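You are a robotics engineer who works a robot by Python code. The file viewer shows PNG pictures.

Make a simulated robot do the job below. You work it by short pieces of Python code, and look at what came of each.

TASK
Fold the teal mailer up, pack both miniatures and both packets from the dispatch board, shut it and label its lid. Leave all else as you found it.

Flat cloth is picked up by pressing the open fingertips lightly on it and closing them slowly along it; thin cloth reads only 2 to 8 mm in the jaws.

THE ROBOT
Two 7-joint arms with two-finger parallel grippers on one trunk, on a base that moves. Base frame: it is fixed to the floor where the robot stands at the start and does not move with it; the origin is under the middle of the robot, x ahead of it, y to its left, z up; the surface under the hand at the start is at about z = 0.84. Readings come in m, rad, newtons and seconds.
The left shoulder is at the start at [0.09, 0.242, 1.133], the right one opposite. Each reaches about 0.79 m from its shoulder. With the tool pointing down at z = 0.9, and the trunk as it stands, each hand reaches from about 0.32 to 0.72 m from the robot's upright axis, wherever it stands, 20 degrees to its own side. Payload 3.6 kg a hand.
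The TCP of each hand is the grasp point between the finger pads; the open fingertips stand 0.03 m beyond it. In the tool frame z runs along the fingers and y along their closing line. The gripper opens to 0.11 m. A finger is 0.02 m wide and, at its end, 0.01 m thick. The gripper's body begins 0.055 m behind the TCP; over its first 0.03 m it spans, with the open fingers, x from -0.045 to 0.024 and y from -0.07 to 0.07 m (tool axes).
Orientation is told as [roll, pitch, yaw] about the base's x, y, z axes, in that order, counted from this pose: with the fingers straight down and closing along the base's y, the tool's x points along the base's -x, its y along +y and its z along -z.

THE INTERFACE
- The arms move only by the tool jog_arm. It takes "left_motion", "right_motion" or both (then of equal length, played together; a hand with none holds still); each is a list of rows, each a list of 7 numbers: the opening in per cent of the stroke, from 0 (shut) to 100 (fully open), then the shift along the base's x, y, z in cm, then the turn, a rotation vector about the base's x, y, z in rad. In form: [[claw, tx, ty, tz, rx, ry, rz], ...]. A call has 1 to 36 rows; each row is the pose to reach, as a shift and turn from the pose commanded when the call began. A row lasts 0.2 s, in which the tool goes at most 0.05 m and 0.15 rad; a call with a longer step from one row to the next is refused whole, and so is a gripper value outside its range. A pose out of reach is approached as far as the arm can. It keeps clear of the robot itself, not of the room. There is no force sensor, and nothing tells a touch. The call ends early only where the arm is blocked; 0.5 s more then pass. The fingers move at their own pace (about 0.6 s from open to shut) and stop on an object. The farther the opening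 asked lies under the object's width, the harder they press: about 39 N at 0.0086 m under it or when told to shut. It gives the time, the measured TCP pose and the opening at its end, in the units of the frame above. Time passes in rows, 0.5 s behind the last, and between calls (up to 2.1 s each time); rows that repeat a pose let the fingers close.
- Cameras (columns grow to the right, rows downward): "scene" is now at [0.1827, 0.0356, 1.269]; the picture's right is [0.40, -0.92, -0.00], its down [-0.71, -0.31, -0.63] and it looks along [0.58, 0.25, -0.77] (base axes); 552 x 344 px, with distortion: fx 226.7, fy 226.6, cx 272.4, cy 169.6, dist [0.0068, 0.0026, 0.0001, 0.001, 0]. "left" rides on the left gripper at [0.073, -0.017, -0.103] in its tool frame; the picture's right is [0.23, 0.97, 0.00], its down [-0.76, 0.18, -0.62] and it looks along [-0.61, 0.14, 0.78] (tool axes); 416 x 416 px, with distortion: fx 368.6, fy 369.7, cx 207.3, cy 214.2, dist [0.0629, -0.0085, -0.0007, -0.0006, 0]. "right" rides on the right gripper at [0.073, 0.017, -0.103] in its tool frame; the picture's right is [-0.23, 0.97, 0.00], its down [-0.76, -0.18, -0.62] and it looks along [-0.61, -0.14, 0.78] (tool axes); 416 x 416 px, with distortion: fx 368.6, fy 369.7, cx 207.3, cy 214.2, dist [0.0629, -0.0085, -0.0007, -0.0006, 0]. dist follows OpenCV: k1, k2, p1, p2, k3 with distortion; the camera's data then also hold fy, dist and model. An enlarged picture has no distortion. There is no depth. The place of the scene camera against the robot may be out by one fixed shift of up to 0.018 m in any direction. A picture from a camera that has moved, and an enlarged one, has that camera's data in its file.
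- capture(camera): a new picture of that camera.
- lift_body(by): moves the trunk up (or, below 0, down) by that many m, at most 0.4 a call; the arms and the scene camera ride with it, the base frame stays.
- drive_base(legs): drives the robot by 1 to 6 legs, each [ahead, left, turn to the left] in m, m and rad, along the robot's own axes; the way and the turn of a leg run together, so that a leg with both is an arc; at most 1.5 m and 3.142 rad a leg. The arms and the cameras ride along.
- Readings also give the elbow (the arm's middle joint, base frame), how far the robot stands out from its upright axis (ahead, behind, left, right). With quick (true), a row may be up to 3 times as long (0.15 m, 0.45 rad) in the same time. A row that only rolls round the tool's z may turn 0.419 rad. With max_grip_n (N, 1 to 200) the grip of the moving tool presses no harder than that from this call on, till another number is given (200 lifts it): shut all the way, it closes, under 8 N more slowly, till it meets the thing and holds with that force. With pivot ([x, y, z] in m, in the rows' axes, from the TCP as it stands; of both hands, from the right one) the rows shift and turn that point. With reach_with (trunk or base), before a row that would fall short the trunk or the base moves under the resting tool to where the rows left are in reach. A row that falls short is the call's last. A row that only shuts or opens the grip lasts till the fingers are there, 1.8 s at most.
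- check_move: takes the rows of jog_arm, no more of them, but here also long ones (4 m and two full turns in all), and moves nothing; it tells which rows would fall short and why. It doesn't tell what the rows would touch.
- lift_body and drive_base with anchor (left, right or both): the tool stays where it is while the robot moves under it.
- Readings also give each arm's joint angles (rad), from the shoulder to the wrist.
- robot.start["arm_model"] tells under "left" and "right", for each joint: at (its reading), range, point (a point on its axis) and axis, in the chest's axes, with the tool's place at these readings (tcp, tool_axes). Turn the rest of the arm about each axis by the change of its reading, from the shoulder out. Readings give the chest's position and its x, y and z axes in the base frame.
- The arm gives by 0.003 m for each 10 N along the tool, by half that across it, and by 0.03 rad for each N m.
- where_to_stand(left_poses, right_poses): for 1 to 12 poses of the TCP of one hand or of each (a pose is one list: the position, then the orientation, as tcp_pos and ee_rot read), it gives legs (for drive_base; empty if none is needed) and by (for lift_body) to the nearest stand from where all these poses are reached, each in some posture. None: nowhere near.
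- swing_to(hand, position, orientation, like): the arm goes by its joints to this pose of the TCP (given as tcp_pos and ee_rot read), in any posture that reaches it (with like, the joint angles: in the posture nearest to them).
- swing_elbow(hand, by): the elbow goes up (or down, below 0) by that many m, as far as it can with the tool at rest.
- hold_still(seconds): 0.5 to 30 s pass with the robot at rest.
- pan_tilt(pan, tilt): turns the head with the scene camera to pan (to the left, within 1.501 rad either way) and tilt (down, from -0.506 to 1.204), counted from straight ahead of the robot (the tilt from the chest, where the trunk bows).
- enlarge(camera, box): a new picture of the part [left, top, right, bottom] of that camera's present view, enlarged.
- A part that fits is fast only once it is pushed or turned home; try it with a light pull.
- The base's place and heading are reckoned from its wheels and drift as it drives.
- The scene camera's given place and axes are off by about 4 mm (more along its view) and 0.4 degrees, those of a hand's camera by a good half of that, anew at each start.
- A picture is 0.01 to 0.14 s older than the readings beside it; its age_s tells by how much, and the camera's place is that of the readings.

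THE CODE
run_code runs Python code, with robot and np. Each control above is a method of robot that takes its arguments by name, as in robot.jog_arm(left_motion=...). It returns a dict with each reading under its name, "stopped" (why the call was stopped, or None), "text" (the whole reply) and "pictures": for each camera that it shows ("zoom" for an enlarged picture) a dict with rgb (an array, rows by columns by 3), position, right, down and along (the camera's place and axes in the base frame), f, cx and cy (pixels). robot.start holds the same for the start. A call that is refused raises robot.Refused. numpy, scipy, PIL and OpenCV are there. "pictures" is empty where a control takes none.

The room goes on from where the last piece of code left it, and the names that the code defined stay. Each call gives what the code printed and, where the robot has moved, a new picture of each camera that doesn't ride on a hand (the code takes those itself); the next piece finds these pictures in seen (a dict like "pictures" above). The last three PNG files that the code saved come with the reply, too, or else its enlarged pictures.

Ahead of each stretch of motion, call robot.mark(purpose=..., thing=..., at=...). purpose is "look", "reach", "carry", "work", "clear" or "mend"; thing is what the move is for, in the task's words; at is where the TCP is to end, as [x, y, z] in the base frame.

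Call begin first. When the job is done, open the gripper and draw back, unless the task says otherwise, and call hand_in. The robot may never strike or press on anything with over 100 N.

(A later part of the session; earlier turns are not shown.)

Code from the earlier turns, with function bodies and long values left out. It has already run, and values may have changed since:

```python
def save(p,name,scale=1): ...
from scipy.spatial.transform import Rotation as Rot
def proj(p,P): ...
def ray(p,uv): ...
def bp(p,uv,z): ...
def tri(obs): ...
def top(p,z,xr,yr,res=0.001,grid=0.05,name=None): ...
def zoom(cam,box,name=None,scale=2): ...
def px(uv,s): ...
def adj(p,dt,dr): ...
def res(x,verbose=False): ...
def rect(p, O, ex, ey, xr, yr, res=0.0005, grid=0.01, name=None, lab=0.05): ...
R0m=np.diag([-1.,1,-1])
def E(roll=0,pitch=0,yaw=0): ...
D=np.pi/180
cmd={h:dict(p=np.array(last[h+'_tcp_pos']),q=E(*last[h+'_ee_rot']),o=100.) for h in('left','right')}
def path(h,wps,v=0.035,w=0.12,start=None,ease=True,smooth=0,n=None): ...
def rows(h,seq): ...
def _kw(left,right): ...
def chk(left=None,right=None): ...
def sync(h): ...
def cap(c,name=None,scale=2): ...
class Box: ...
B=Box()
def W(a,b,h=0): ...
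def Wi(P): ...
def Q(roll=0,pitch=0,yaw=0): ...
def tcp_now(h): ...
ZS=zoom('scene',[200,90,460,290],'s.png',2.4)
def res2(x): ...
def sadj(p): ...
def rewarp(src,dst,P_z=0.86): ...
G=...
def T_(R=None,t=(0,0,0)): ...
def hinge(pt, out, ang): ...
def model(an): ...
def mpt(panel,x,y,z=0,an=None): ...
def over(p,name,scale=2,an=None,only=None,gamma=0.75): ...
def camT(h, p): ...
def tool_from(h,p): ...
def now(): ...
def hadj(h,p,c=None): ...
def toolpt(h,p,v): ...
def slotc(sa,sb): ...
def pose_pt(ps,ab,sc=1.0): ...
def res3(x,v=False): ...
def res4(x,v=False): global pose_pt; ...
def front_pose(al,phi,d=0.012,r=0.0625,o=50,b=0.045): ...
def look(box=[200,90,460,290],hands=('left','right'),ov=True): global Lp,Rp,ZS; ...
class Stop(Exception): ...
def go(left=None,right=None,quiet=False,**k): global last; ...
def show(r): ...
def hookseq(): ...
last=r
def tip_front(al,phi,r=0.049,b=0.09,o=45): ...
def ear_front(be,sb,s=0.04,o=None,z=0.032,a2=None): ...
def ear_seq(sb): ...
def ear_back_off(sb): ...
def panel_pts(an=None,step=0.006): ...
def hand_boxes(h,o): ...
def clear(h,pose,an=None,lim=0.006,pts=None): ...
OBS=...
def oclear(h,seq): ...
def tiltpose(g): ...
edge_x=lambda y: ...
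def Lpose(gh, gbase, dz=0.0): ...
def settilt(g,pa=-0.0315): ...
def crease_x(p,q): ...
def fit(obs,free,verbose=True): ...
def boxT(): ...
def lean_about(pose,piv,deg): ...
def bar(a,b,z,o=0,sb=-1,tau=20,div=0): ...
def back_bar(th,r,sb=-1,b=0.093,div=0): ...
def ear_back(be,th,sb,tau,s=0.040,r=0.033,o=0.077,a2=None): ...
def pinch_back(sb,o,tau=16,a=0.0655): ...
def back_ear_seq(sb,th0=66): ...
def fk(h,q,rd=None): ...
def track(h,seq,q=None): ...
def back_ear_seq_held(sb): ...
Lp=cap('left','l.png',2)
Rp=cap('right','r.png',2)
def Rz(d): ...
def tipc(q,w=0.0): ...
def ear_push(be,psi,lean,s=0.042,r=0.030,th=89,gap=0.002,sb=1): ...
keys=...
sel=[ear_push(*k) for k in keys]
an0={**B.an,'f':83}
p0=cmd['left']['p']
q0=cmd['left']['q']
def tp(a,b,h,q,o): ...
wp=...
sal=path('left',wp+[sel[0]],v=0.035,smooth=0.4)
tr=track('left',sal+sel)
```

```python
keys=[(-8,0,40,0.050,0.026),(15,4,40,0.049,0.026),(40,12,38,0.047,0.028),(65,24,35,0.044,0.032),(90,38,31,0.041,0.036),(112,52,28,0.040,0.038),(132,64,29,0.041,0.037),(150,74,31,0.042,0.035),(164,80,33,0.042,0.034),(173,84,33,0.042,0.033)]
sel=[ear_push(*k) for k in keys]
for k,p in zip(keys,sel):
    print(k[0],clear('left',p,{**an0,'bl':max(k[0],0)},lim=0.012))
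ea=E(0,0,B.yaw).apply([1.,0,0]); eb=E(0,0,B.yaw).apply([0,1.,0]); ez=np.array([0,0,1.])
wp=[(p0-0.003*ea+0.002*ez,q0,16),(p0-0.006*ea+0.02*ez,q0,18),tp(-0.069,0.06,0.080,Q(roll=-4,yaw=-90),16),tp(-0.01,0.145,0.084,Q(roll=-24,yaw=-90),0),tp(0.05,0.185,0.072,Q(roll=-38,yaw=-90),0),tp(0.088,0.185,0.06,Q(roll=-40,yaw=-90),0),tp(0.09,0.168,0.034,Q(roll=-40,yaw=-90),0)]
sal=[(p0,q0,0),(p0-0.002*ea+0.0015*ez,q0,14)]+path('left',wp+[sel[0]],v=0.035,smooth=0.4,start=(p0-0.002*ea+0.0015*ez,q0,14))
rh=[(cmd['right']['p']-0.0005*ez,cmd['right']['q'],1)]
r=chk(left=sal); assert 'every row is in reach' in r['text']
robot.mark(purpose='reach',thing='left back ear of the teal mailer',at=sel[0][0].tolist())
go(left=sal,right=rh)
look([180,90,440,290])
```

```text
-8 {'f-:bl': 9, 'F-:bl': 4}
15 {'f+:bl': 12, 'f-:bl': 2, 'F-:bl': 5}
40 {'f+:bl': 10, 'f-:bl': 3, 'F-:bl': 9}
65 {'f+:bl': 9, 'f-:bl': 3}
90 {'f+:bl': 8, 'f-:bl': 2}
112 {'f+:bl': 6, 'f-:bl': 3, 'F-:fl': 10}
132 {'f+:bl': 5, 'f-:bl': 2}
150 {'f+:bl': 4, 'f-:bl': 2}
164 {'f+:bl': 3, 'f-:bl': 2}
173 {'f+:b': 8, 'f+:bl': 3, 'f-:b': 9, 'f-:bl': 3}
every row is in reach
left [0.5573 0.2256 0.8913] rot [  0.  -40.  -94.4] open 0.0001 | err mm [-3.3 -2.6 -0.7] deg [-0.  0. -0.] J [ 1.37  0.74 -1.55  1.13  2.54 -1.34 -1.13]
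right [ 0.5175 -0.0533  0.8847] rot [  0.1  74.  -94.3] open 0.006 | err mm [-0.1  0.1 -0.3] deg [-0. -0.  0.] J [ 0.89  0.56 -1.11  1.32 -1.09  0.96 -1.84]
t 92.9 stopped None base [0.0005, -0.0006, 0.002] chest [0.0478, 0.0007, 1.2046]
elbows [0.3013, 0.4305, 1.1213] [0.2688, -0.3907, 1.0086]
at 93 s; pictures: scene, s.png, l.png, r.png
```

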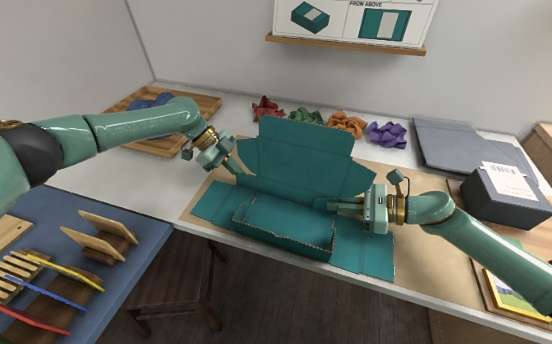

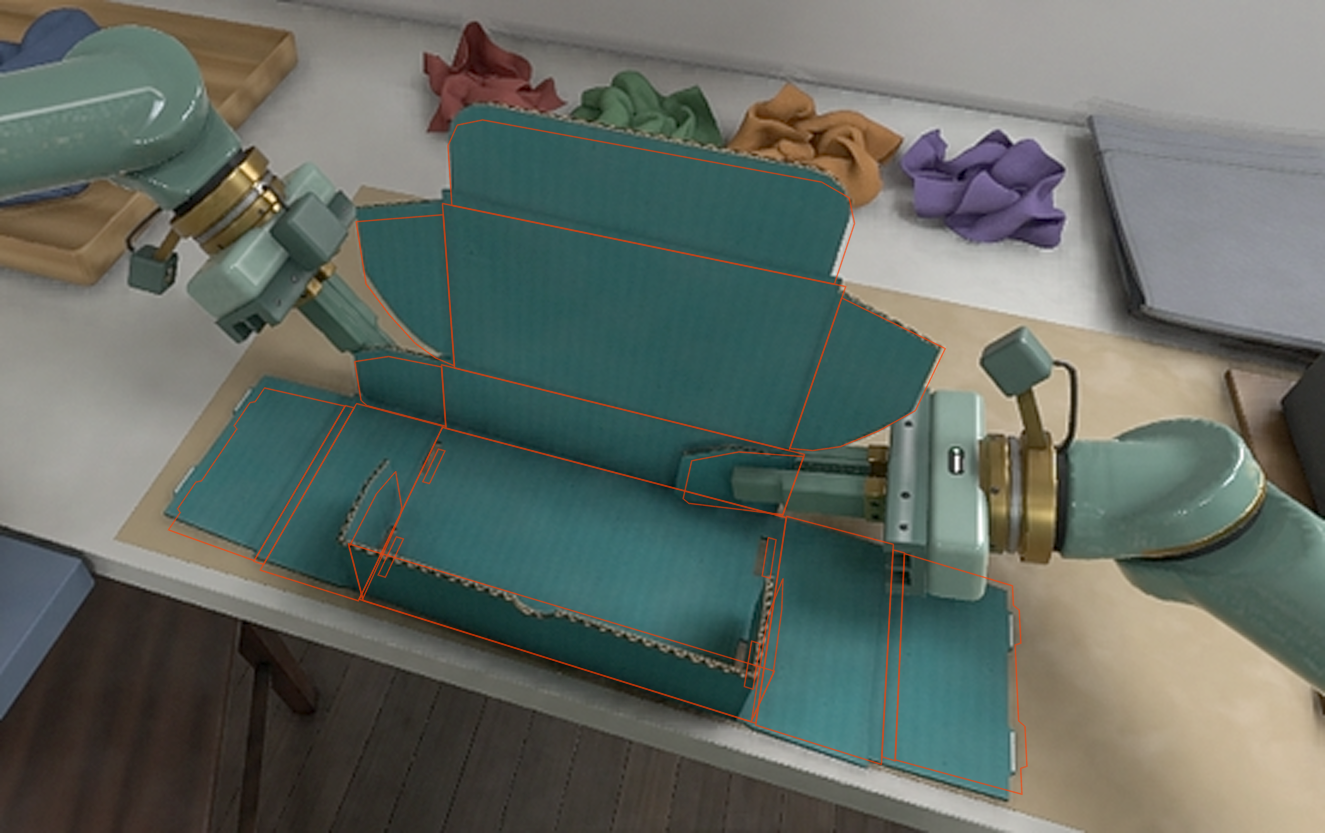

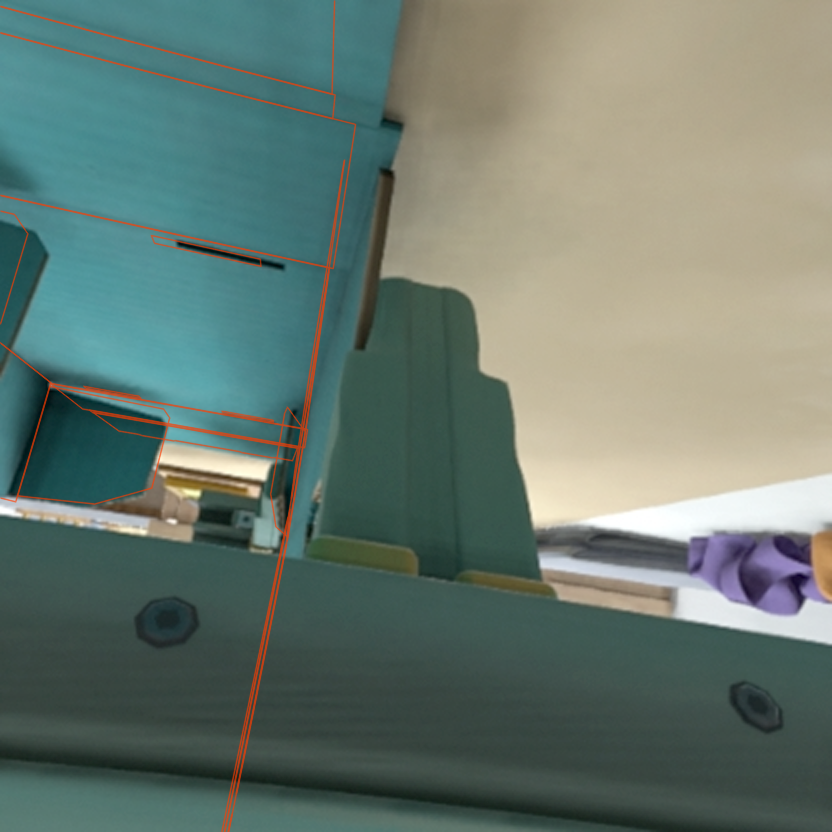

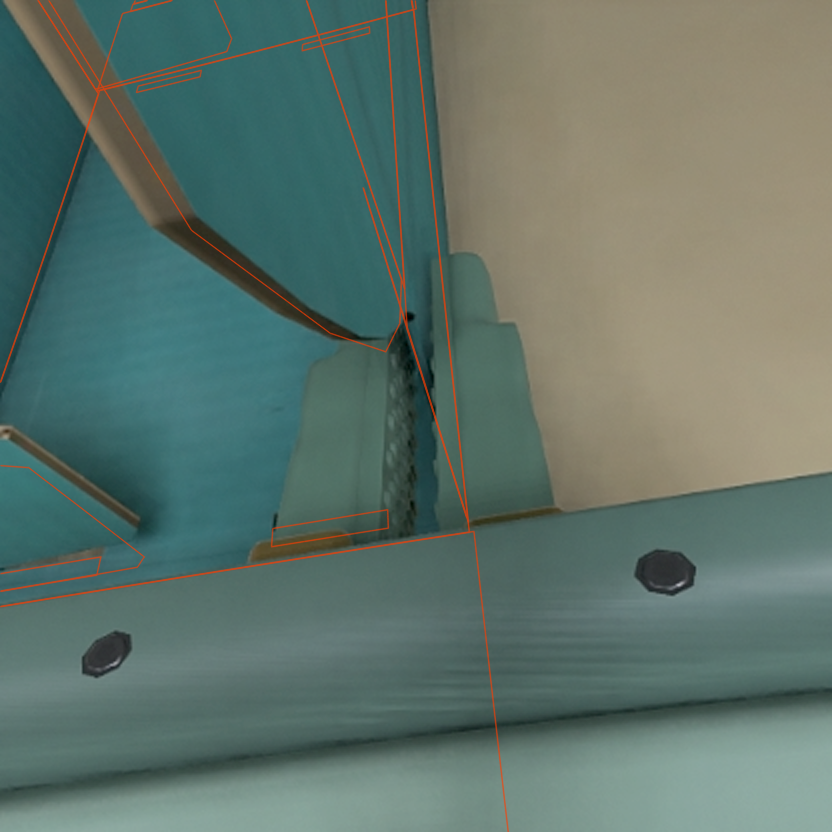

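```python
now()
obs=[(ZS,2.4,'wl',(0.0525,-0.103),(357,207)),(ZS,2.4,'wr',(0.0525,0.103),(941,347)),(ZS,2.4,'lid',(0.1285,0.1017),(443,190)),(ZS,2.4,'lid',(0.1285,-0.1017),(843,283)),
(ZS,2.4,'il',(0.06,-0.06),(264,377)),(ZS,2.4,'il',(0.06,0.06),(164,513)),(ZS,2.4,'ir',(0.06,-0.06),(1008,797)),(ZS,2.4,'ir',(0.06,0.06),(1008,583)),
(ZS,2.4,'f',(0.0625,-0.1103),(340,540)),(ZS,2.4,'f',(0.0625,0.1103),(752,674)),(ZS,2.4,'f',(0,0.1103),(741,715)),
(Lp,2,'base',(0.0212,0.1065),(177,242)),(Lp,2,'base',(0.0483,0.1065),(284,267)),(Lp,2,'ol',(0.063,-0.067),(403,124)),(Lp,2,'bl',(0.061,-0.006),(380,170)),(Lp,2,'bl',(0.061,-0.044),(356,348))]
for p,s,pn,xy,uv in obs: print(pn,xy,np.round((proj(p,mpt(pn,*xy))+0.5)*s-0.5),uv)
```

```text
left [0.5596 0.2243 0.8911] err mm [-1.  -3.8 -0.9] deg [0.  0.1 0.1]
right [ 0.5181 -0.0542  0.8859] err mm [ 0.5 -0.7  0.9] deg [0.2 0.  0.3]
wl (0.0525, -0.103) [356. 221.] (357, 207)
wr (0.0525, 0.103) [945. 348.] (941, 347)
lid (0.1285, 0.1017) [442. 203.] (443, 190)
lid (0.1285, -0.1017) [845. 286.] (843, 283)
il (0.06, -0.06) [264. 387.] (264, 377)
il (0.06, 0.06) [168. 529.] (164, 513)
ir (0.06, -0.06) [1021.  794.] (1008, 797)
ir (0.06, 0.06) [1012.  585.] (1008, 583)
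f (0.0625, -0.1103) [348. 543.] (340, 540)
f (0.0625, 0.1103) [774. 671.] (752, 674)
f (0, 0.1103) [751. 721.] (741, 715)
base (0.0212, 0.1065) [152. 239.] (177, 242)
base (0.0483, 0.1065) [260. 262.] (284, 267)
ol (0.063, -0.067) [355. 124.] (403, 124)
bl (0.061, -0.006) [342. 168.] (380, 170)
bl (0.061, -0.044) [309. 373.] (356, 348)
at 93 s; pictures: none, as the robot has not moved
```

```python
fit(obs,['x','y','yaw','f','b','lid','roll','tilt','dz'])
for p,n,s in((ZS,'s.png',2.4),(Lp,'l.png',2),(Rp,'r.png',2)): over(p,n,s)
```

```text
{'x': 0.4632, 'y': 0.0603, 'yaw': -0.1086, 'f': 81.2054, 'b': 92.3088, 'lid': -2.2243, 'roll': -0.6337, 'tilt': -1.8281, 'dz': 3.8788} res [[0.8, 2.2], [-0.9, -1.1], [-0.0, 1.5], [-1.7, -1.6], [2.6, 1.0], [2.3, -0.1], [3.0, -0.5], [1.3, 2.9], [-1.5, -0.9], [3.3, 0.8], [0.2, 0.2], [-1.1, -1.3], [-0.4, -3.0], [0.1, -2.4], [3.9, -3.5], [-2.2, 8.5]]
at 93 s; pictures: s.png, l.png, r.png
```

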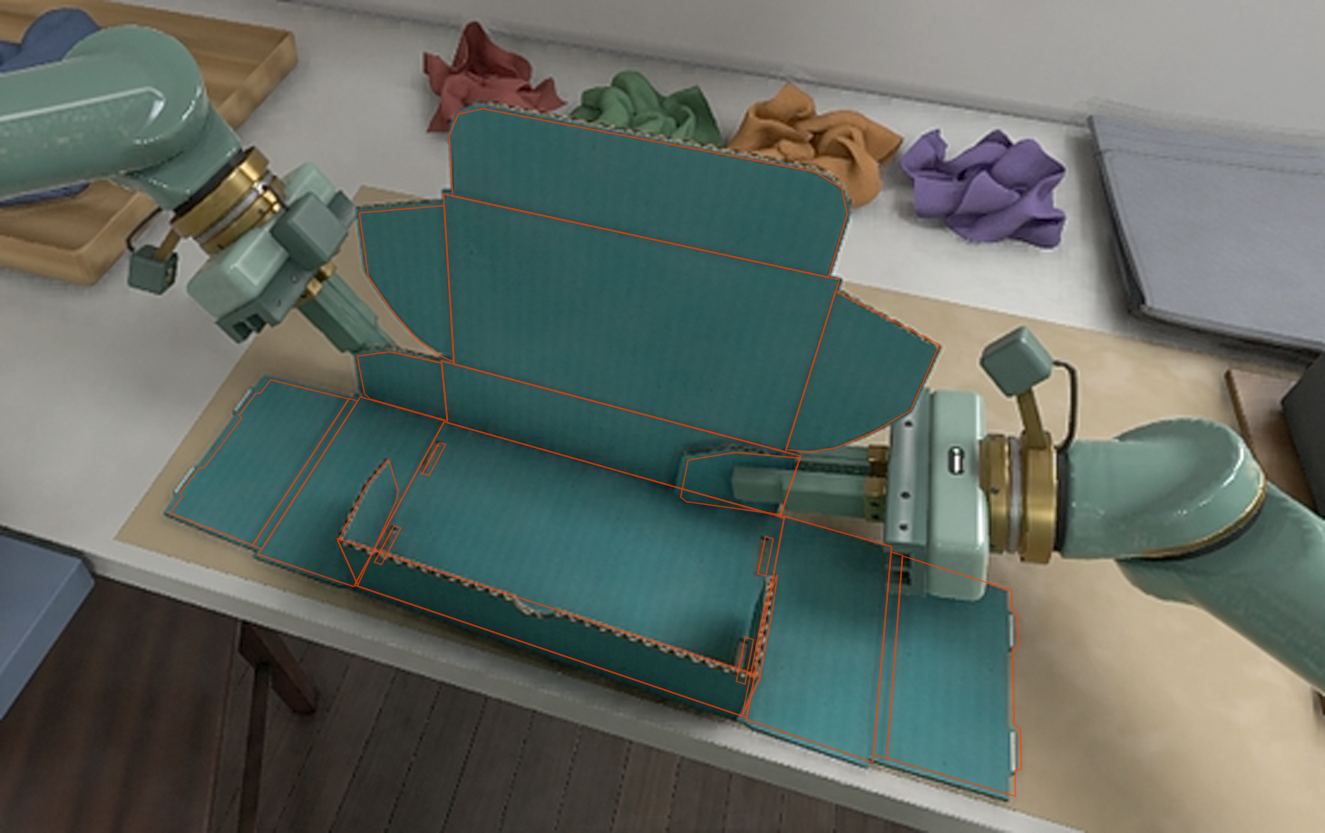

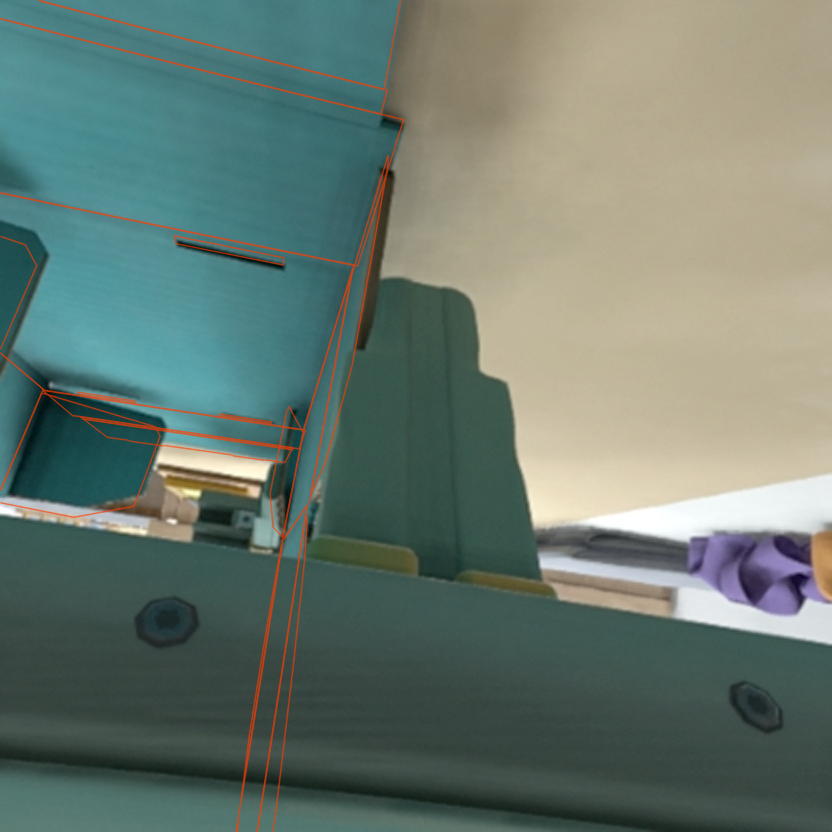

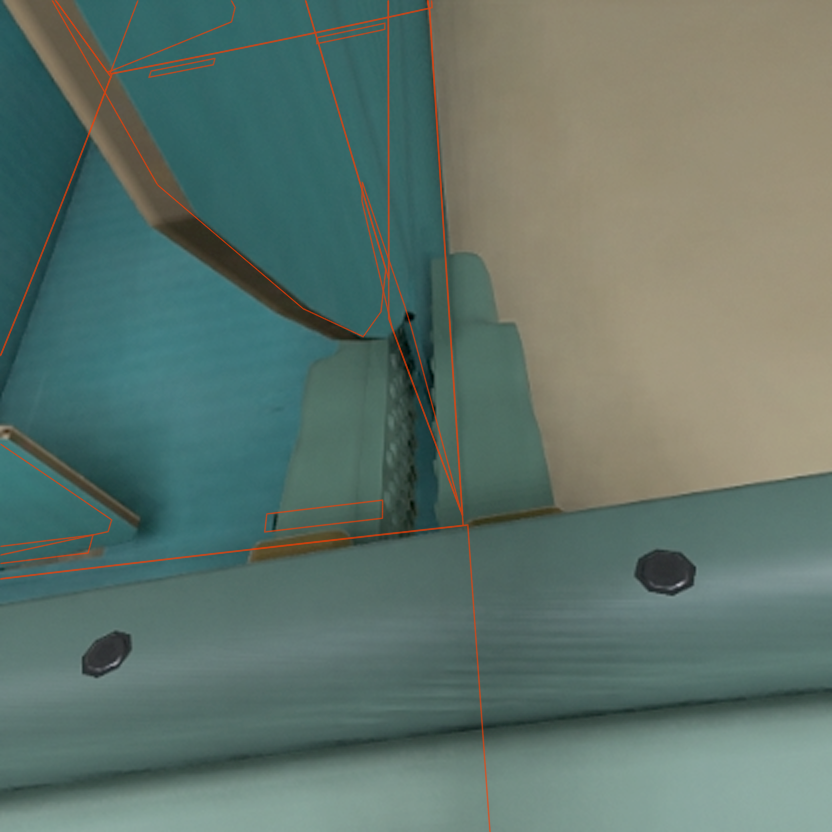

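```python
cmd['left']['p']=cmd['left']['p']+[-0.002,-0.003,-0.0008]
keys=[(15,4,40,0.049,0.026),(40,12,38,0.047,0.028),(65,24,35,0.044,0.032),(90,38,31,0.041,0.036),(112,52,28,0.040,0.038),(132,64,29,0.041,0.037),(150,74,31,0.042,0.035),(164,80,33,0.042,0.034),(173,84,33,0.042,0.033),(178,84,33,0.042,0.033)]
sel=[ear_push(*k,th=92) for k in keys]
for k,p in zip(keys,sel):
    print(k[0],clear('left',p,{**B.an,'bl':min(k[0],172)},lim=0.010))
sq=path('left',sel,v=0.02,w=0.12)
r=chk(left=sq); assert 'every row is in reach' in r['text']
robot.mark(purpose='work',thing='left back ear of the teal mailer (fold it in)',at=sel[-1][0].tolist())
go(left=sq); B.an['bl']=170
look([180,90,440,290]); now()
```

```text
15 {'f-:bl': 2, 'F-:bl': 5}
40 {'f-:bl': 3, 'F-:bl': 9}
65 {'f+:bl': 9, 'f-:bl': 3}
90 {'f+:bl': 8, 'f-:bl': 2}
112 {'f+:bl': 6, 'f-:bl': 2, 'F-:fl': 7}
132 {'f+:bl': 5, 'f-:bl': 2}
150 {'f+:bl': 4, 'f-:bl': 2}
164 {'f+:bl': 3, 'f-:bl': 2}
173 {'f+:b': 8, 'f+:bl': 2, 'f-:b': 8, 'f-:bl': 2}
178 {'f+:b': 5, 'f+:bl': -1, 'f-:b': 6, 'f-:bl': -1}
every row is in reach
left [0.5084 0.1298 0.8978] rot [ -0.3 -32.9 -11.9] open 0.0001 | err mm [ 0.4  2.8 -2.6] deg [-0.3  0.1  0.1] J [ 1.49  0.68 -1.8   1.97  1.05 -1.32  1.72]
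right [ 0.5178 -0.0537  0.8846] rot [  0.2  73.9 -94.3] open 0.006 | err mm [ 0.2 -0.3 -0.4] deg [-0.1 -0.  -0. ] J [ 0.89  0.57 -1.11  1.32 -1.09  0.95 -1.83]
t 96.1 stopped None base [0.0005, -0.0006, 0.002] chest [0.0478, 0.0005, 1.2047]
elbows [0.3204, 0.4135, 1.1419] [0.2664, -0.3878, 1.0119]
left [0.5085 0.1288 0.8972] err mm [ 0.5  1.8 -3.2] deg [-0.3  0.3  0.2]
right [ 0.5178 -0.0539  0.8854] err mm [ 0.2 -0.5  0.5] deg [0.2 0.1 0. ]
at 96 s; pictures: scene, s.png, l.png, r.png
```

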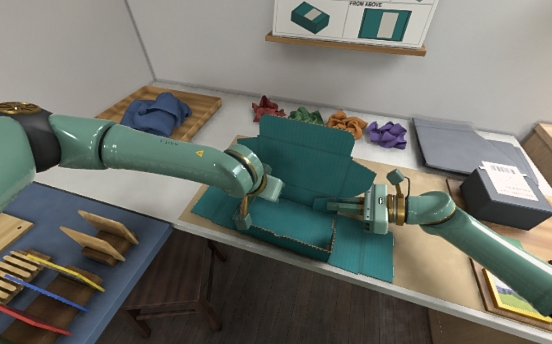

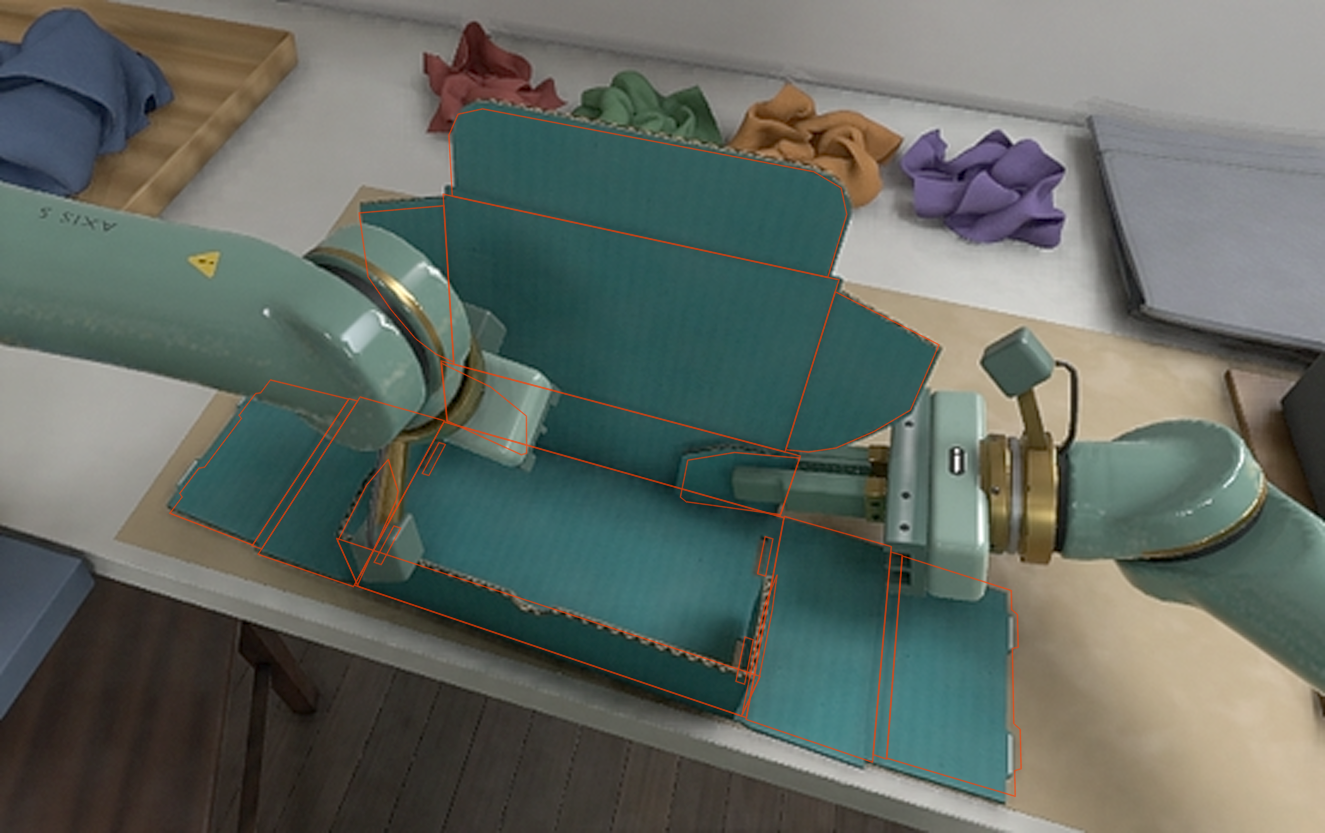

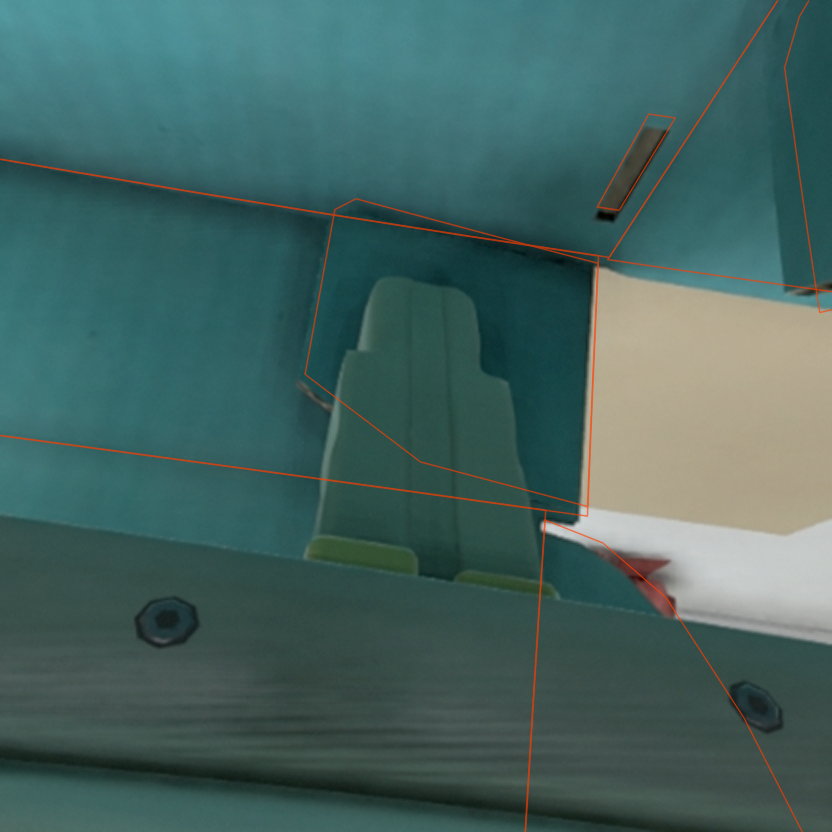

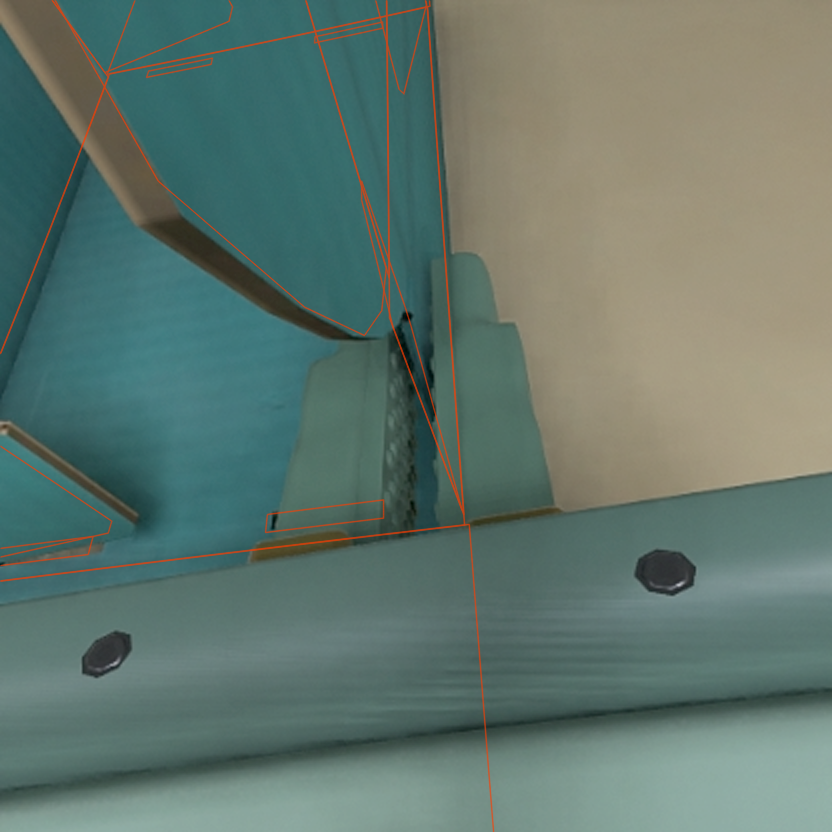

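```python
B.yaw=-0.114; B.c=np.array([0.4645,0.0603]); B.an.update(b=90,tilt=0,roll=0,dz=0,lid=0,f=82)
def axes():
    global ea,eb,ez
    ea=E(0,0,B.yaw).apply([1.,0,0]); eb=E(0,0,B.yaw).apply([0,1.,0]); ez=np.array([0,0,1.])
axes()
def side_pose(sb,u,h,lam,o,a=-0.003,pitch=0):
    """inner finger's tip circle centre at (u,h) from the side crease; hand leans outward by lam; o in m"""
    q=Q(roll=-sb*lam,pitch=pitch,yaw=0); t=q.apply([0,0,-1.]); yo=sb*q.apply([0,1.,0])
    C=W(a,sb*(G['Bs']+u),h)
    return (C+(o/2+0.005)*yo-0.025*t,q,o/0.0011)
def rot_about(pose,piv,axis,deg,sh=(0,0,0)):
    Rr=Rot.from_rotvec(np.array(axis)*deg*D); return (piv+Rr.apply(pose[0]-piv)+np.array(sh),Rr*pose[1],pose[2])
R0=(cmd['right']['p'].copy(),cmd['right']['q'],1)
def Rhold(back,roll,lift):
    p=rot_about(R0,W(0.066,0,0),eb,back); return rot_about(p,W(0,-0.113,0),ea,roll,(0,0,lift))
back=[sel[i] for i in (8,7,6,5)]+[ear_push(96,44,30,0.041,0.038,th=90)]
wp=back+[tp(0.018,0.150,0.052,Rz(58)*Q(roll=-30,yaw=-90),0),tp(0.005,0.225,0.058,Q(roll=-36,pitch=-5),0),side_pose(1,0.150,0.045,46,0),side_pose(1,0.148,0.017,48,0)]
sl=path('left',wp,v=0.03,w=0.12,smooth=0.3)
n=len(sl); print(n)
sr=[R0]*(n-8)+path('right',[Rhold(3,4.5,0.005)],n=8)
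tr=track('left',sl)
for (q,pts),p in list(zip(tr,sl))[::2]+[(tr[-1],sl[-1])]: print(np.round(Wi(p[0]+0.03*p[1].apply([0,0,-1.])),3),np.round(q,2),np.round(pts[3],3),clear('left',p,{**B.an,'bl':90},lim=0.008))
print(oclear('left',sl),oclear('right',sr[-1:]),clear('right',sr[-1],{**B.an,'roll':0},lim=0.02)); r=chk(left=sl,right=sr)
print(np.round(track('right',sr[-8:])[-1][1],3))
```

```text
19
[0.045 0.072 0.032] [ 1.5   0.7  -1.81  2.    1.05 -1.3   1.69] [0.317 0.421 1.143] {}
[0.028 0.088 0.035] [ 1.55  0.81 -1.84  2.03  1.14 -1.12  1.31] [0.299 0.448 1.158] {'f+:bl': 8, 'F+:bl': 2}
[0.024 0.105 0.037] [ 1.59  0.9  -1.87  1.99  1.29 -0.93  0.84] [0.281 0.468 1.169] {'f+:bl': -5, 'f-:bl': -2, 'F+:bl': 8}
[0.023 0.125 0.04 ] [ 1.62  0.96 -1.89  1.94  1.49 -0.82  0.41] [0.267 0.481 1.176] {'f+:bl': 8, 'f-:bl': 3}
[0.018 0.152 0.052] [ 1.64  1.03 -1.89  2.02  1.38 -0.9   0.73] [0.25  0.496 1.182] {}
[0.014 0.174 0.053] [ 1.67  1.07 -1.89  1.9   1.76 -0.89  0.53] [0.241 0.502 1.187] {}
[0.01  0.195 0.054] [ 1.65  1.09 -1.87  1.75  2.12 -0.98  0.39] [0.236 0.505 1.185] {}
[0.006 0.217 0.057] [ 1.62  1.08 -1.84  1.58  2.44 -1.13  0.33] [0.237 0.505 1.181] {}
[-0.001  0.253  0.043] [ 1.51  1.05 -1.8   1.28  2.81 -1.39  0.17] [0.243 0.498 1.161] {}
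[-0.003  0.26   0.01 ] [ 1.39  0.98 -1.78  1.1   2.96 -1.47  0.05] [0.254 0.484 1.136] {'f+:table': 4}
[-0.003  0.26   0.01 ] [ 1.39  0.98 -1.78  1.1   2.96 -1.47  0.05] [0.254 0.484 1.136] {'f+:table': 4}
{'dispenser': 0.445, 'stand': 0.058, 'tray': 0.047, 'zmin': 0.846} {'dispenser': 0.059, 'stand': 0.423, 'tray': 0.469, 'zmin': 0.855} {'f+:b': 0, 'f+:br': 3, 'f+:lid': 6, 'f+:wr': 8, 'f-:b': 0, 'f-:br': -5, 'f-:lid': 6, 'f-:wr': 8, 'F+:b': 1, 'F+:br': 2, 'F+:lid': 5, 'F+:wr': 7, 'F-:b': -1, 'F-:br': -2, 'F-:lid': 5, 'F-:wr': 7, 'side:or': 14, 'side:sr': 15, 'side:ir': 16, 'side:table': 14}
every row is in reach
[[ 0.067 -0.173  1.202]
 [ 0.067 -0.241  1.202]
 [ 0.121 -0.29   1.143]
 [ 0.266 -0.382  1.005]
 [ 0.35  -0.352  0.968]
 [ 0.508 -0.243  0.928]
 [ 0.511 -0.189  0.917]]
at 96 s; pictures: scene
```

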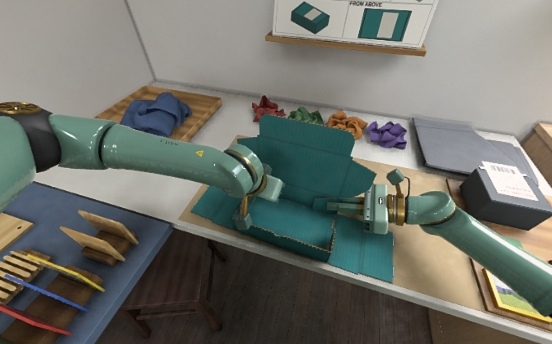

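```python
wp=back+[tp(0.018,0.150,0.052,Rz(58)*Q(roll=-30,yaw=-90),0),tp(0.005,0.225,0.058,Q(roll=-35,pitch=-8),0),side_pose(1,0.150,0.045,44,0,pitch=-6),side_pose(1,0.148,0.019,46,0,pitch=-6)]
sl=path('left',wp,v=0.03,w=0.12,smooth=0.3); n=len(sl)
sr=[R0]*(n-8)+path('right',[Rhold(3,4.5,0.005)],n=8)
tr=track('left',sl); print(np.round(tr[-1][0],2),np.round(tr[-1][1][3],3),clear('left',sl[-1],{**B.an,'bl':90},lim=0.012))
r=chk(left=sl,right=sr); assert 'every row is in reach' in r['text']
robot.mark(purpose='reach',thing='left side wall of the teal mailer',at=sl[-1][0].tolist())
go(left=sl,right=sr); B.an.update(bl=88,b=87,roll=4.5,dz=13)
look([170,90,430,290]); now()
```

```text
[ 1.39  1.04 -1.76  1.22  2.86 -1.32 -0.03] [0.238 0.497 1.142] {'f+:table': 5}
every row is in reach
left [0.4898 0.3446 0.8754] rot [-45.8  -6.1  -6.7] open 0.0001 | err mm [-2.4  3.4 -0.5] deg [ 0.2 -0.1 -0.2] J [ 1.32  1.06 -1.65  1.22  2.81 -1.35  0.  ]
right [ 0.52   -0.0565  0.8891] rot [ -13.1   78.2 -107. ] open 0.006 | err mm [ 0.6  0.5 -1.2] deg [-0.1 -0.2  0. ] J [ 0.86  0.55 -1.07  1.26 -1.02  1.03 -1.91]
t 100.5 stopped None base [0.0005, -0.0006, 0.002] chest [0.047, 0.0005, 1.2055]
elbows [0.2325, 0.5013, 1.1345] [0.261, -0.3816, 1.0058]
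left [0.4901 0.3444 0.8728] err mm [-2.1  3.2 -3.1] deg [ 0.1 -0.   0. ]
right [ 0.5192 -0.0556  0.8892] err mm [-0.1  1.3 -1. ] deg [ 0.  -0.1 -0.1]
at 100 s; pictures: scene, s.png, l.png, r.png
```

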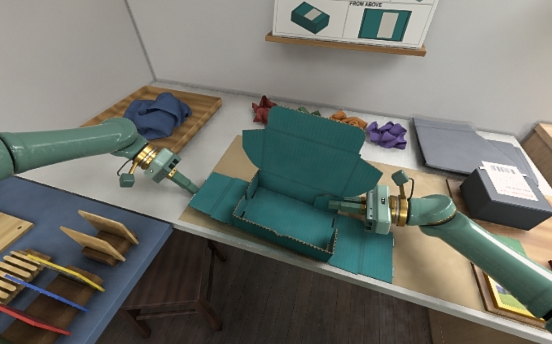

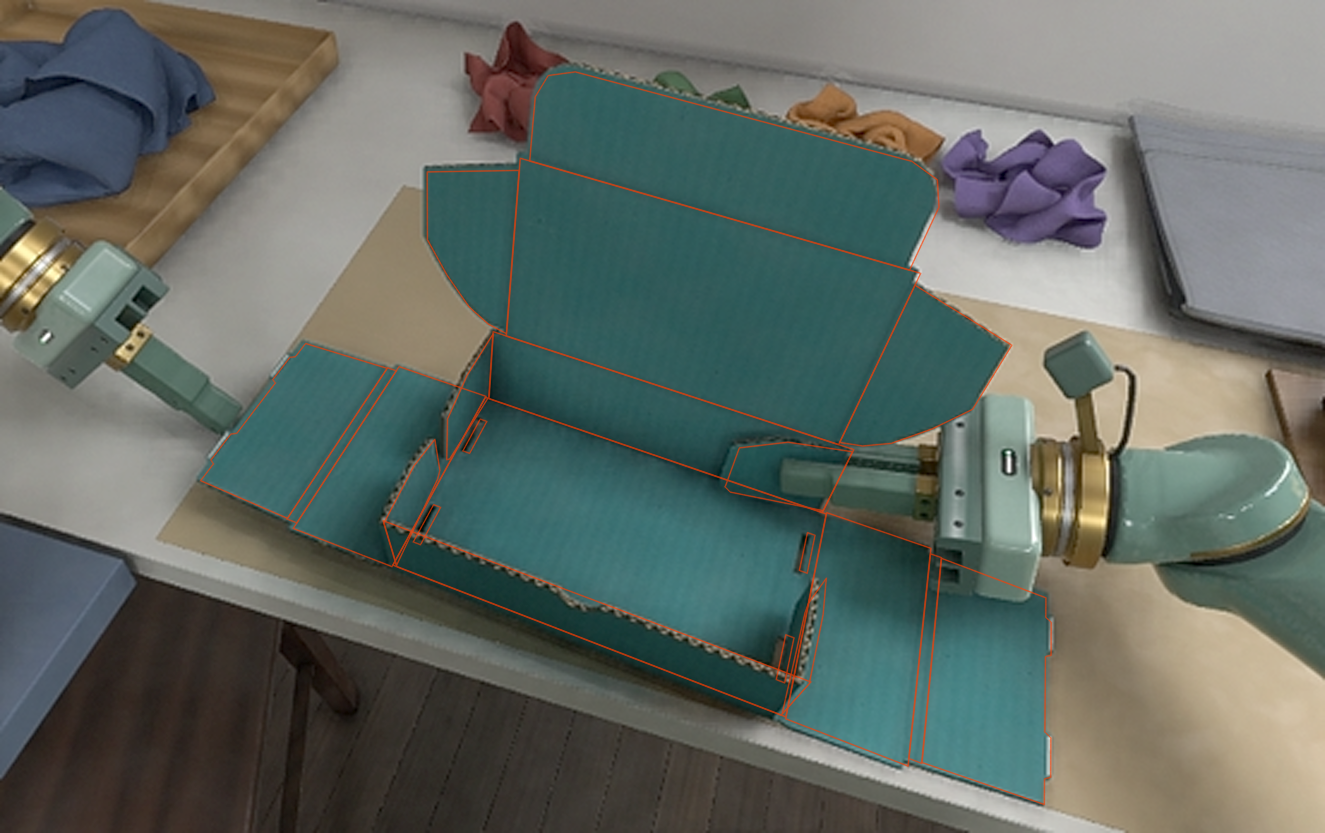

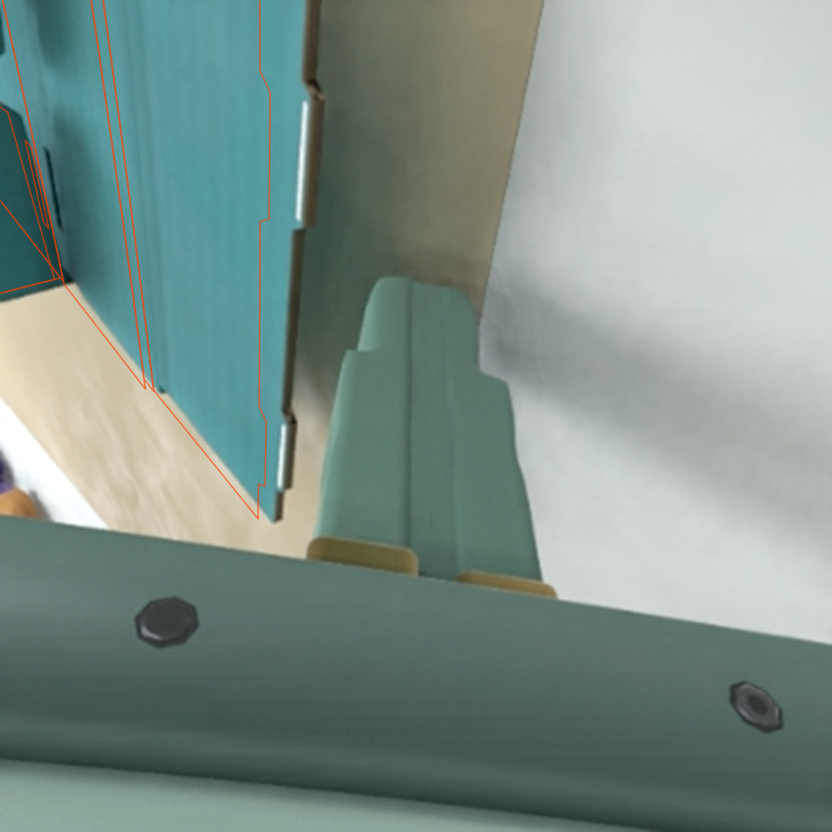

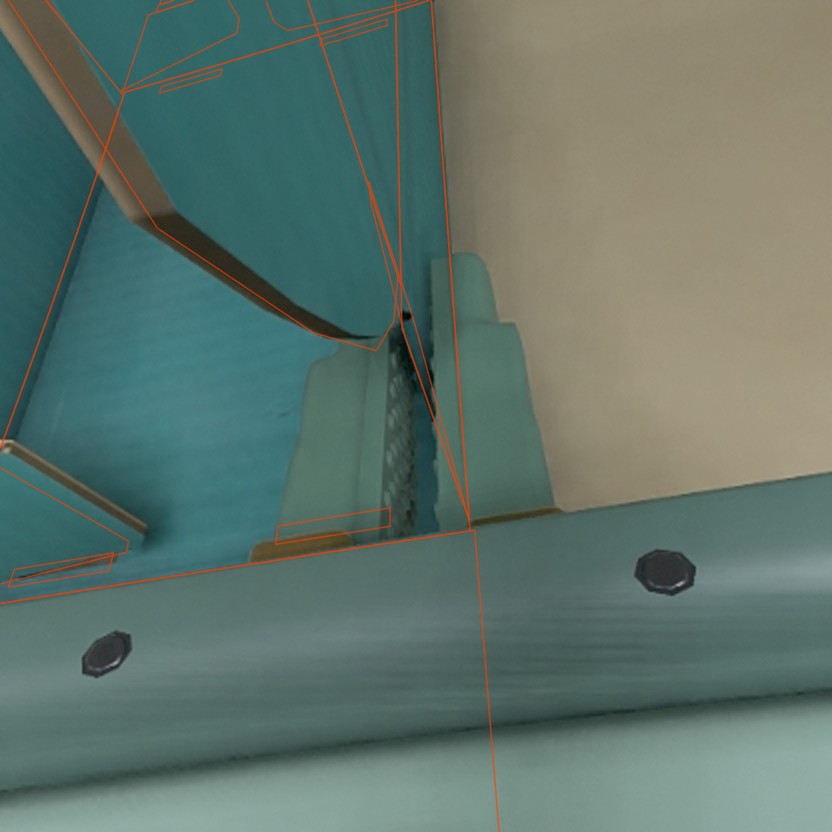

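```python
obs=[(ZS,2.4,'wl',(0.0525,-0.103),(425,167)),(ZS,2.4,'wr',(0.0525,0.103),(1010,346)),
(ZS,2.4,'il',(0.06,-0.06),(304,341)),(ZS,2.4,'il',(0.06,0.06),(198,481)),
(ZS,2.4,'f',(0.0625,-0.1103),(385,520)),(ZS,2.4,'f',(0.0625,0.1103),(800,680)),(ZS,2.4,'f',(0,0.1103),(782,714)),(ZS,2.4,'f',(0,-0.1103),(396,565)),
(Lp,2,'il',(0.063,0.045),(312,99)),(Lp,2,'il',(0.063,0.024),(305,222)),(Lp,2,'il',(0.063,-0.024),(290,424)),(Lp,2,'il',(0.063,-0.045),(285,489)),(Lp,2,'il',(0.06,-0.06),(274,521)),(Lp,2,'ol',(0.063,-0.067),(160,391)),(Lp,2,'base',(0.066,0.1128),(72,282)),(Lp,2,'base',(0.0212,0.1065),(47,146)),(Lp,2,'base',(0.0483,0.1065),(60,229))]
fit(obs,['x','y','yaw','f','b','roll','tilt','dz','ol'])
print(Wi(mpt('il',0.06,0)),Wi(mpt('base',0,0.1128)),Wi(mpt('base',-0.066,-0.1128)))
over(Lp,'l.png'); over(ZS,'s.png',2.4)
```

```text
{'x': 0.4659, 'y': 0.0626, 'yaw': -0.1158, 'f': 85.3415, 'b': 84.696, 'roll': 4.6897, 'tilt': 1.4746, 'dz': 6.5818, 'ol': -0.5671} res [[0.8, 1.8], [-2.1, -0.8], [-0.0, 1.6], [1.1, 1.3], [-0.8, 0.1], [1.6, -0.1], [-3.3, 0.9], [-0.6, 1.6], [0.2, 0.5], [-0.6, 0.5], [-0.4, -0.7], [-0.4, -0.8], [0.4, -0.5], [-0.8, 0.5], [1.1, 1.4], [-1.2, 0.9], [-0.5, -0.0]]
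[-0.0005  0.243   0.0269] [-0.0003  0.1131  0.0176] [-0.0662 -0.1131 -0.0027]
at 100 s; pictures: l.png, s.png
```

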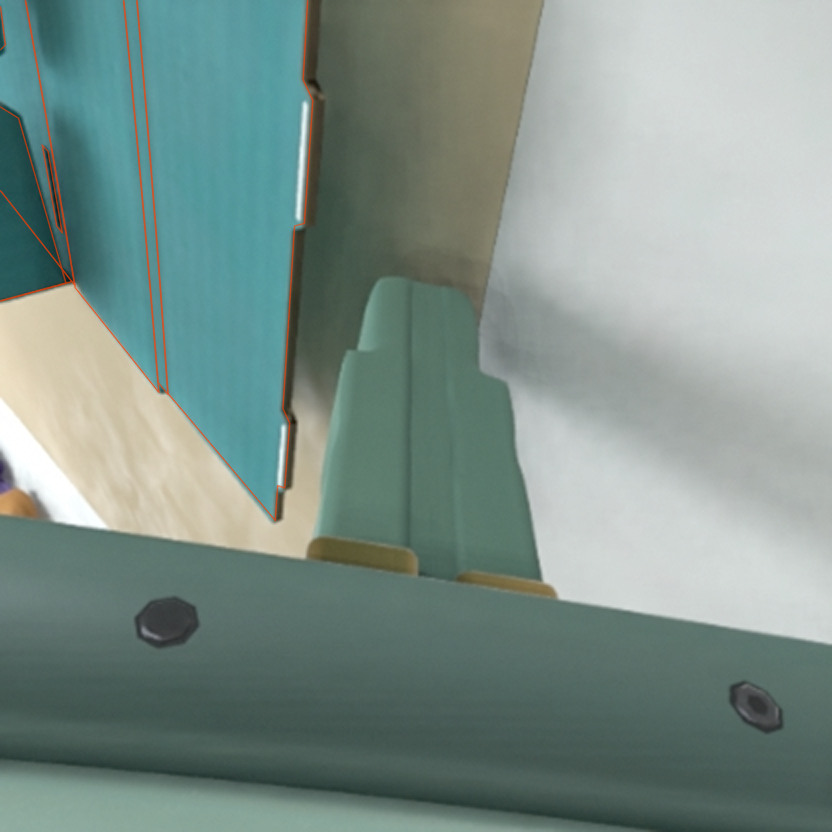

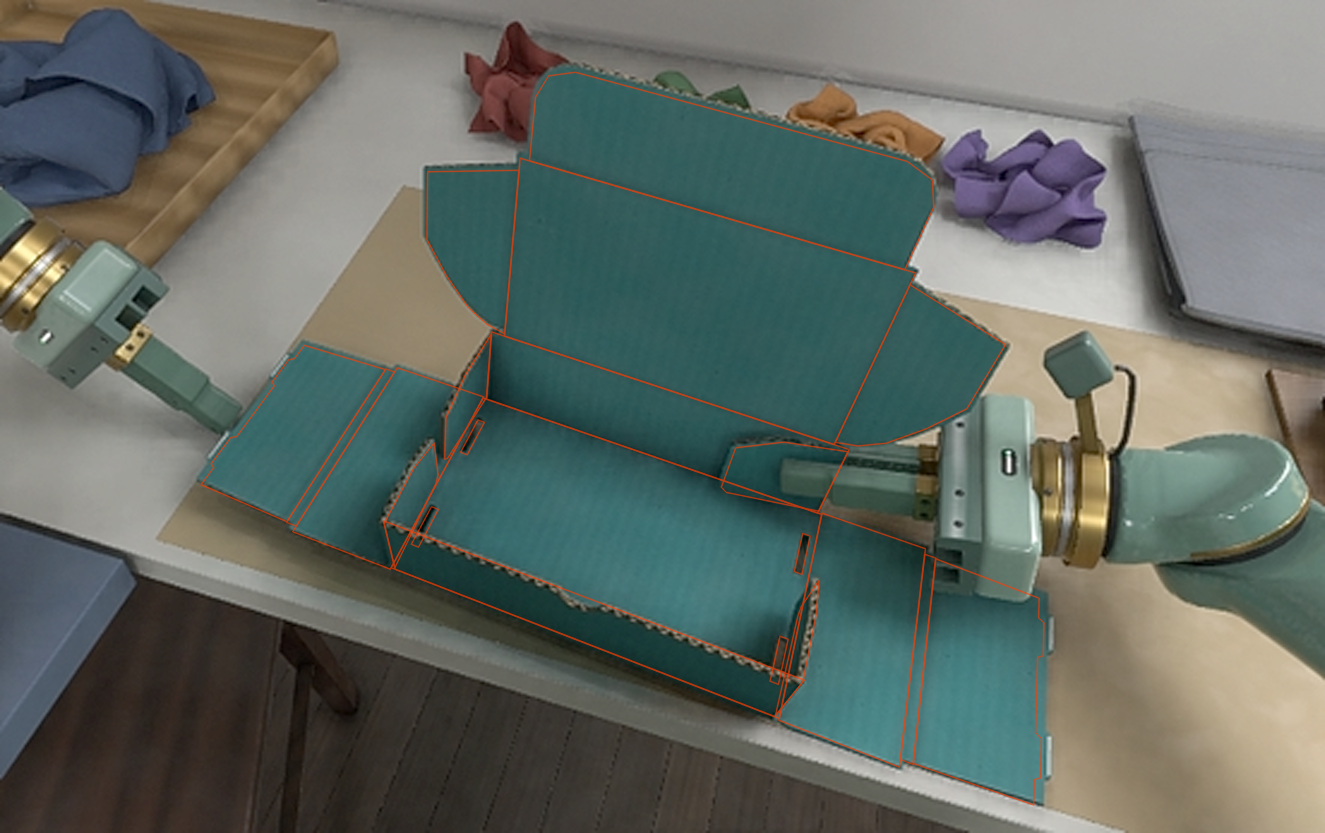

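```python
cmd['left']['p']=cmd['left']['p']+[-0.001,0.0025,-0.0025]
B.c=np.array([0.4657,0.0622]); axes(); B.an.update(roll=0,tilt=0,dz=0,b=87,f=83,ol=0)
def pol(r,ph): return r*np.cos(ph*D),r*np.sin(ph*D)
def arc3(t3,s=0.043,c=(-0.0065,0.0635),off=0.0075):
    t=t3*D; return c[0]+s*np.cos(t)+off*np.sin(t),c[1]+s*np.sin(t)-off*np.cos(t)
def flap_keys(sb,a=-0.002):
    K=[side_pose(sb,0.130,0.0155,46,0,a,-6),side_pose(sb,0.123,0.021,46,0,a,-6),side_pose(sb,*pol(0.120,20),46,0,a,-6),side_pose(sb,*pol(0.114,35),45,0,a,-5),side_pose(sb,*pol(0.110,50),43,0,a,-4),side_pose(sb,*pol(0.107,70),39,0,a,-3)]
    K+=[side_pose(sb,*pol(0.105,90),33,0.025,a,-2),side_pose(sb,*pol(0.104,102),28,0.048,a,-1),side_pose(sb,*arc3(150,c=(-0.004,0.067)),25,0.062,a),side_pose(sb,*arc3(166,c=(-0.0055,0.065)),21,0.064,a),side_pose(sb,*arc3(182),18,0.062,a)]
    K+=[side_pose(sb,*arc3(196),15,0.056,a),side_pose(sb,*arc3(210),12,0.049,a),side_pose(sb,*arc3(225),9,0.042,a),side_pose(sb,*arc3(240),6,0.033,a),side_pose(sb,*arc3(255),3,0.022,a),side_pose(sb,*arc3(270),0,0.011,a)]
    return K
K=flap_keys(1)
sl=[side_pose(1,0.141,0.016,46,0,-0.002,-6)]+K[:2]+path('left',K[2:6],start=K[1],v=0.018,ease=False)
Rf=Rhold(3,0,-0.0005); Rf=(Rf[0],Rf[1],0); Rt_=(cmd['right']['p'],cmd['right']['q'],0)
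sr=[Rt_]*3+path('right',[Rf],start=Rt_,n=4)
print(len(sl)); r=chk(left=sl,right=sr+[sr[-1]]*(len(sl)-len(sr))); assert 'every row is in reach' in r['text']
for k in K: print(clear('left',k,{**B.an,'ol':90,'sl':90,'il':90},lim=0.01))
robot.mark(purpose='work',thing='left side wall of the teal mailer (raise it)',at=sl[-1][0].tolist())
go(left=sl,right=sr); B.an.update(ol=58,sl=15,il=13)
look([170,90,430,290]); now()
```

```text
10
every row is in reach
{'f+:table': 2, 'f-:table': 9}
{'f+:table': 7}
{}
{}
{}
{}
{}
{}
{}
{}
{}
{'f+:fl': 8, 'f+:bl': 7, 'f+:ol': 7}
{'f+:fl': 4, 'f+:bl': 3, 'f+:ol': 4, 'F+:ol': 8}
{'f+:fl': 4, 'f+:bl': 2, 'f+:ol': 3, 'F+:fl': 7, 'F+:bl': 7, 'F+:ol': 6, 'F+:sl': 9}
{'f+:fl': 3, 'f+:bl': 2, 'f+:ol': 2, 'f+:il': 9, 'F+:fl': 5, 'F+:bl': 4, 'F+:ol': 4, 'F+:sl': 7}
{'f+:fl': 2, 'f+:bl': 1, 'f+:ol': 0, 'f+:il': 9, 'F+:fl': 3, 'F+:bl': 2, 'F+:ol': 2, 'F+:sl': 4, 'F+:il': 10}
{'f+:fl': 2, 'f+:bl': 1, 'f+:ol': 1, 'f+:il': 9, 'f-:fl': 9, 'f-:il': 2, 'F+:fl': 2, 'F+:bl': 1, 'F+:ol': 1, 'F+:sl': 1, 'F+:il': 9, 'F-:fl': 9, 'F-:sl': 3, 'F-:il': 2}
left [0.4841 0.2296 0.9609] rot [-38.8  -2.8  -6.6] open 0.0001 | err mm [ 1.7 -0.8  0.9] deg [ 0.2  0.2 -0. ] J [ 1.48  1.04 -1.57  1.67  2.42 -1.26  0.64]
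right [ 0.5192 -0.0549  0.8858] rot [ -10.7   74.2 -105. ] open 0.006 | err mm [-0.6 -1.2  1.3] deg [ 0.3 -0.1 -0.3] J [ 0.9   0.56 -1.11  1.29 -1.07  0.98 -1.82]
t 103.0 stopped None base [0.0005, -0.0006, 0.002] chest [0.0478, -0.0001, 1.2066]
elbows [0.248, 0.497, 1.1625] [0.2691, -0.387, 1.0157]
left [0.4838 0.2304 0.9599] err mm [ 1.4  0.  -0.1] deg [0.2 0.4 0. ]
right [ 0.5184 -0.0535  0.8855] err mm [-1.3  0.2  1. ] deg [ 0.5 -0.1 -0.3]
at 103 s; pictures: scene, s.png, l.png, r.png
```

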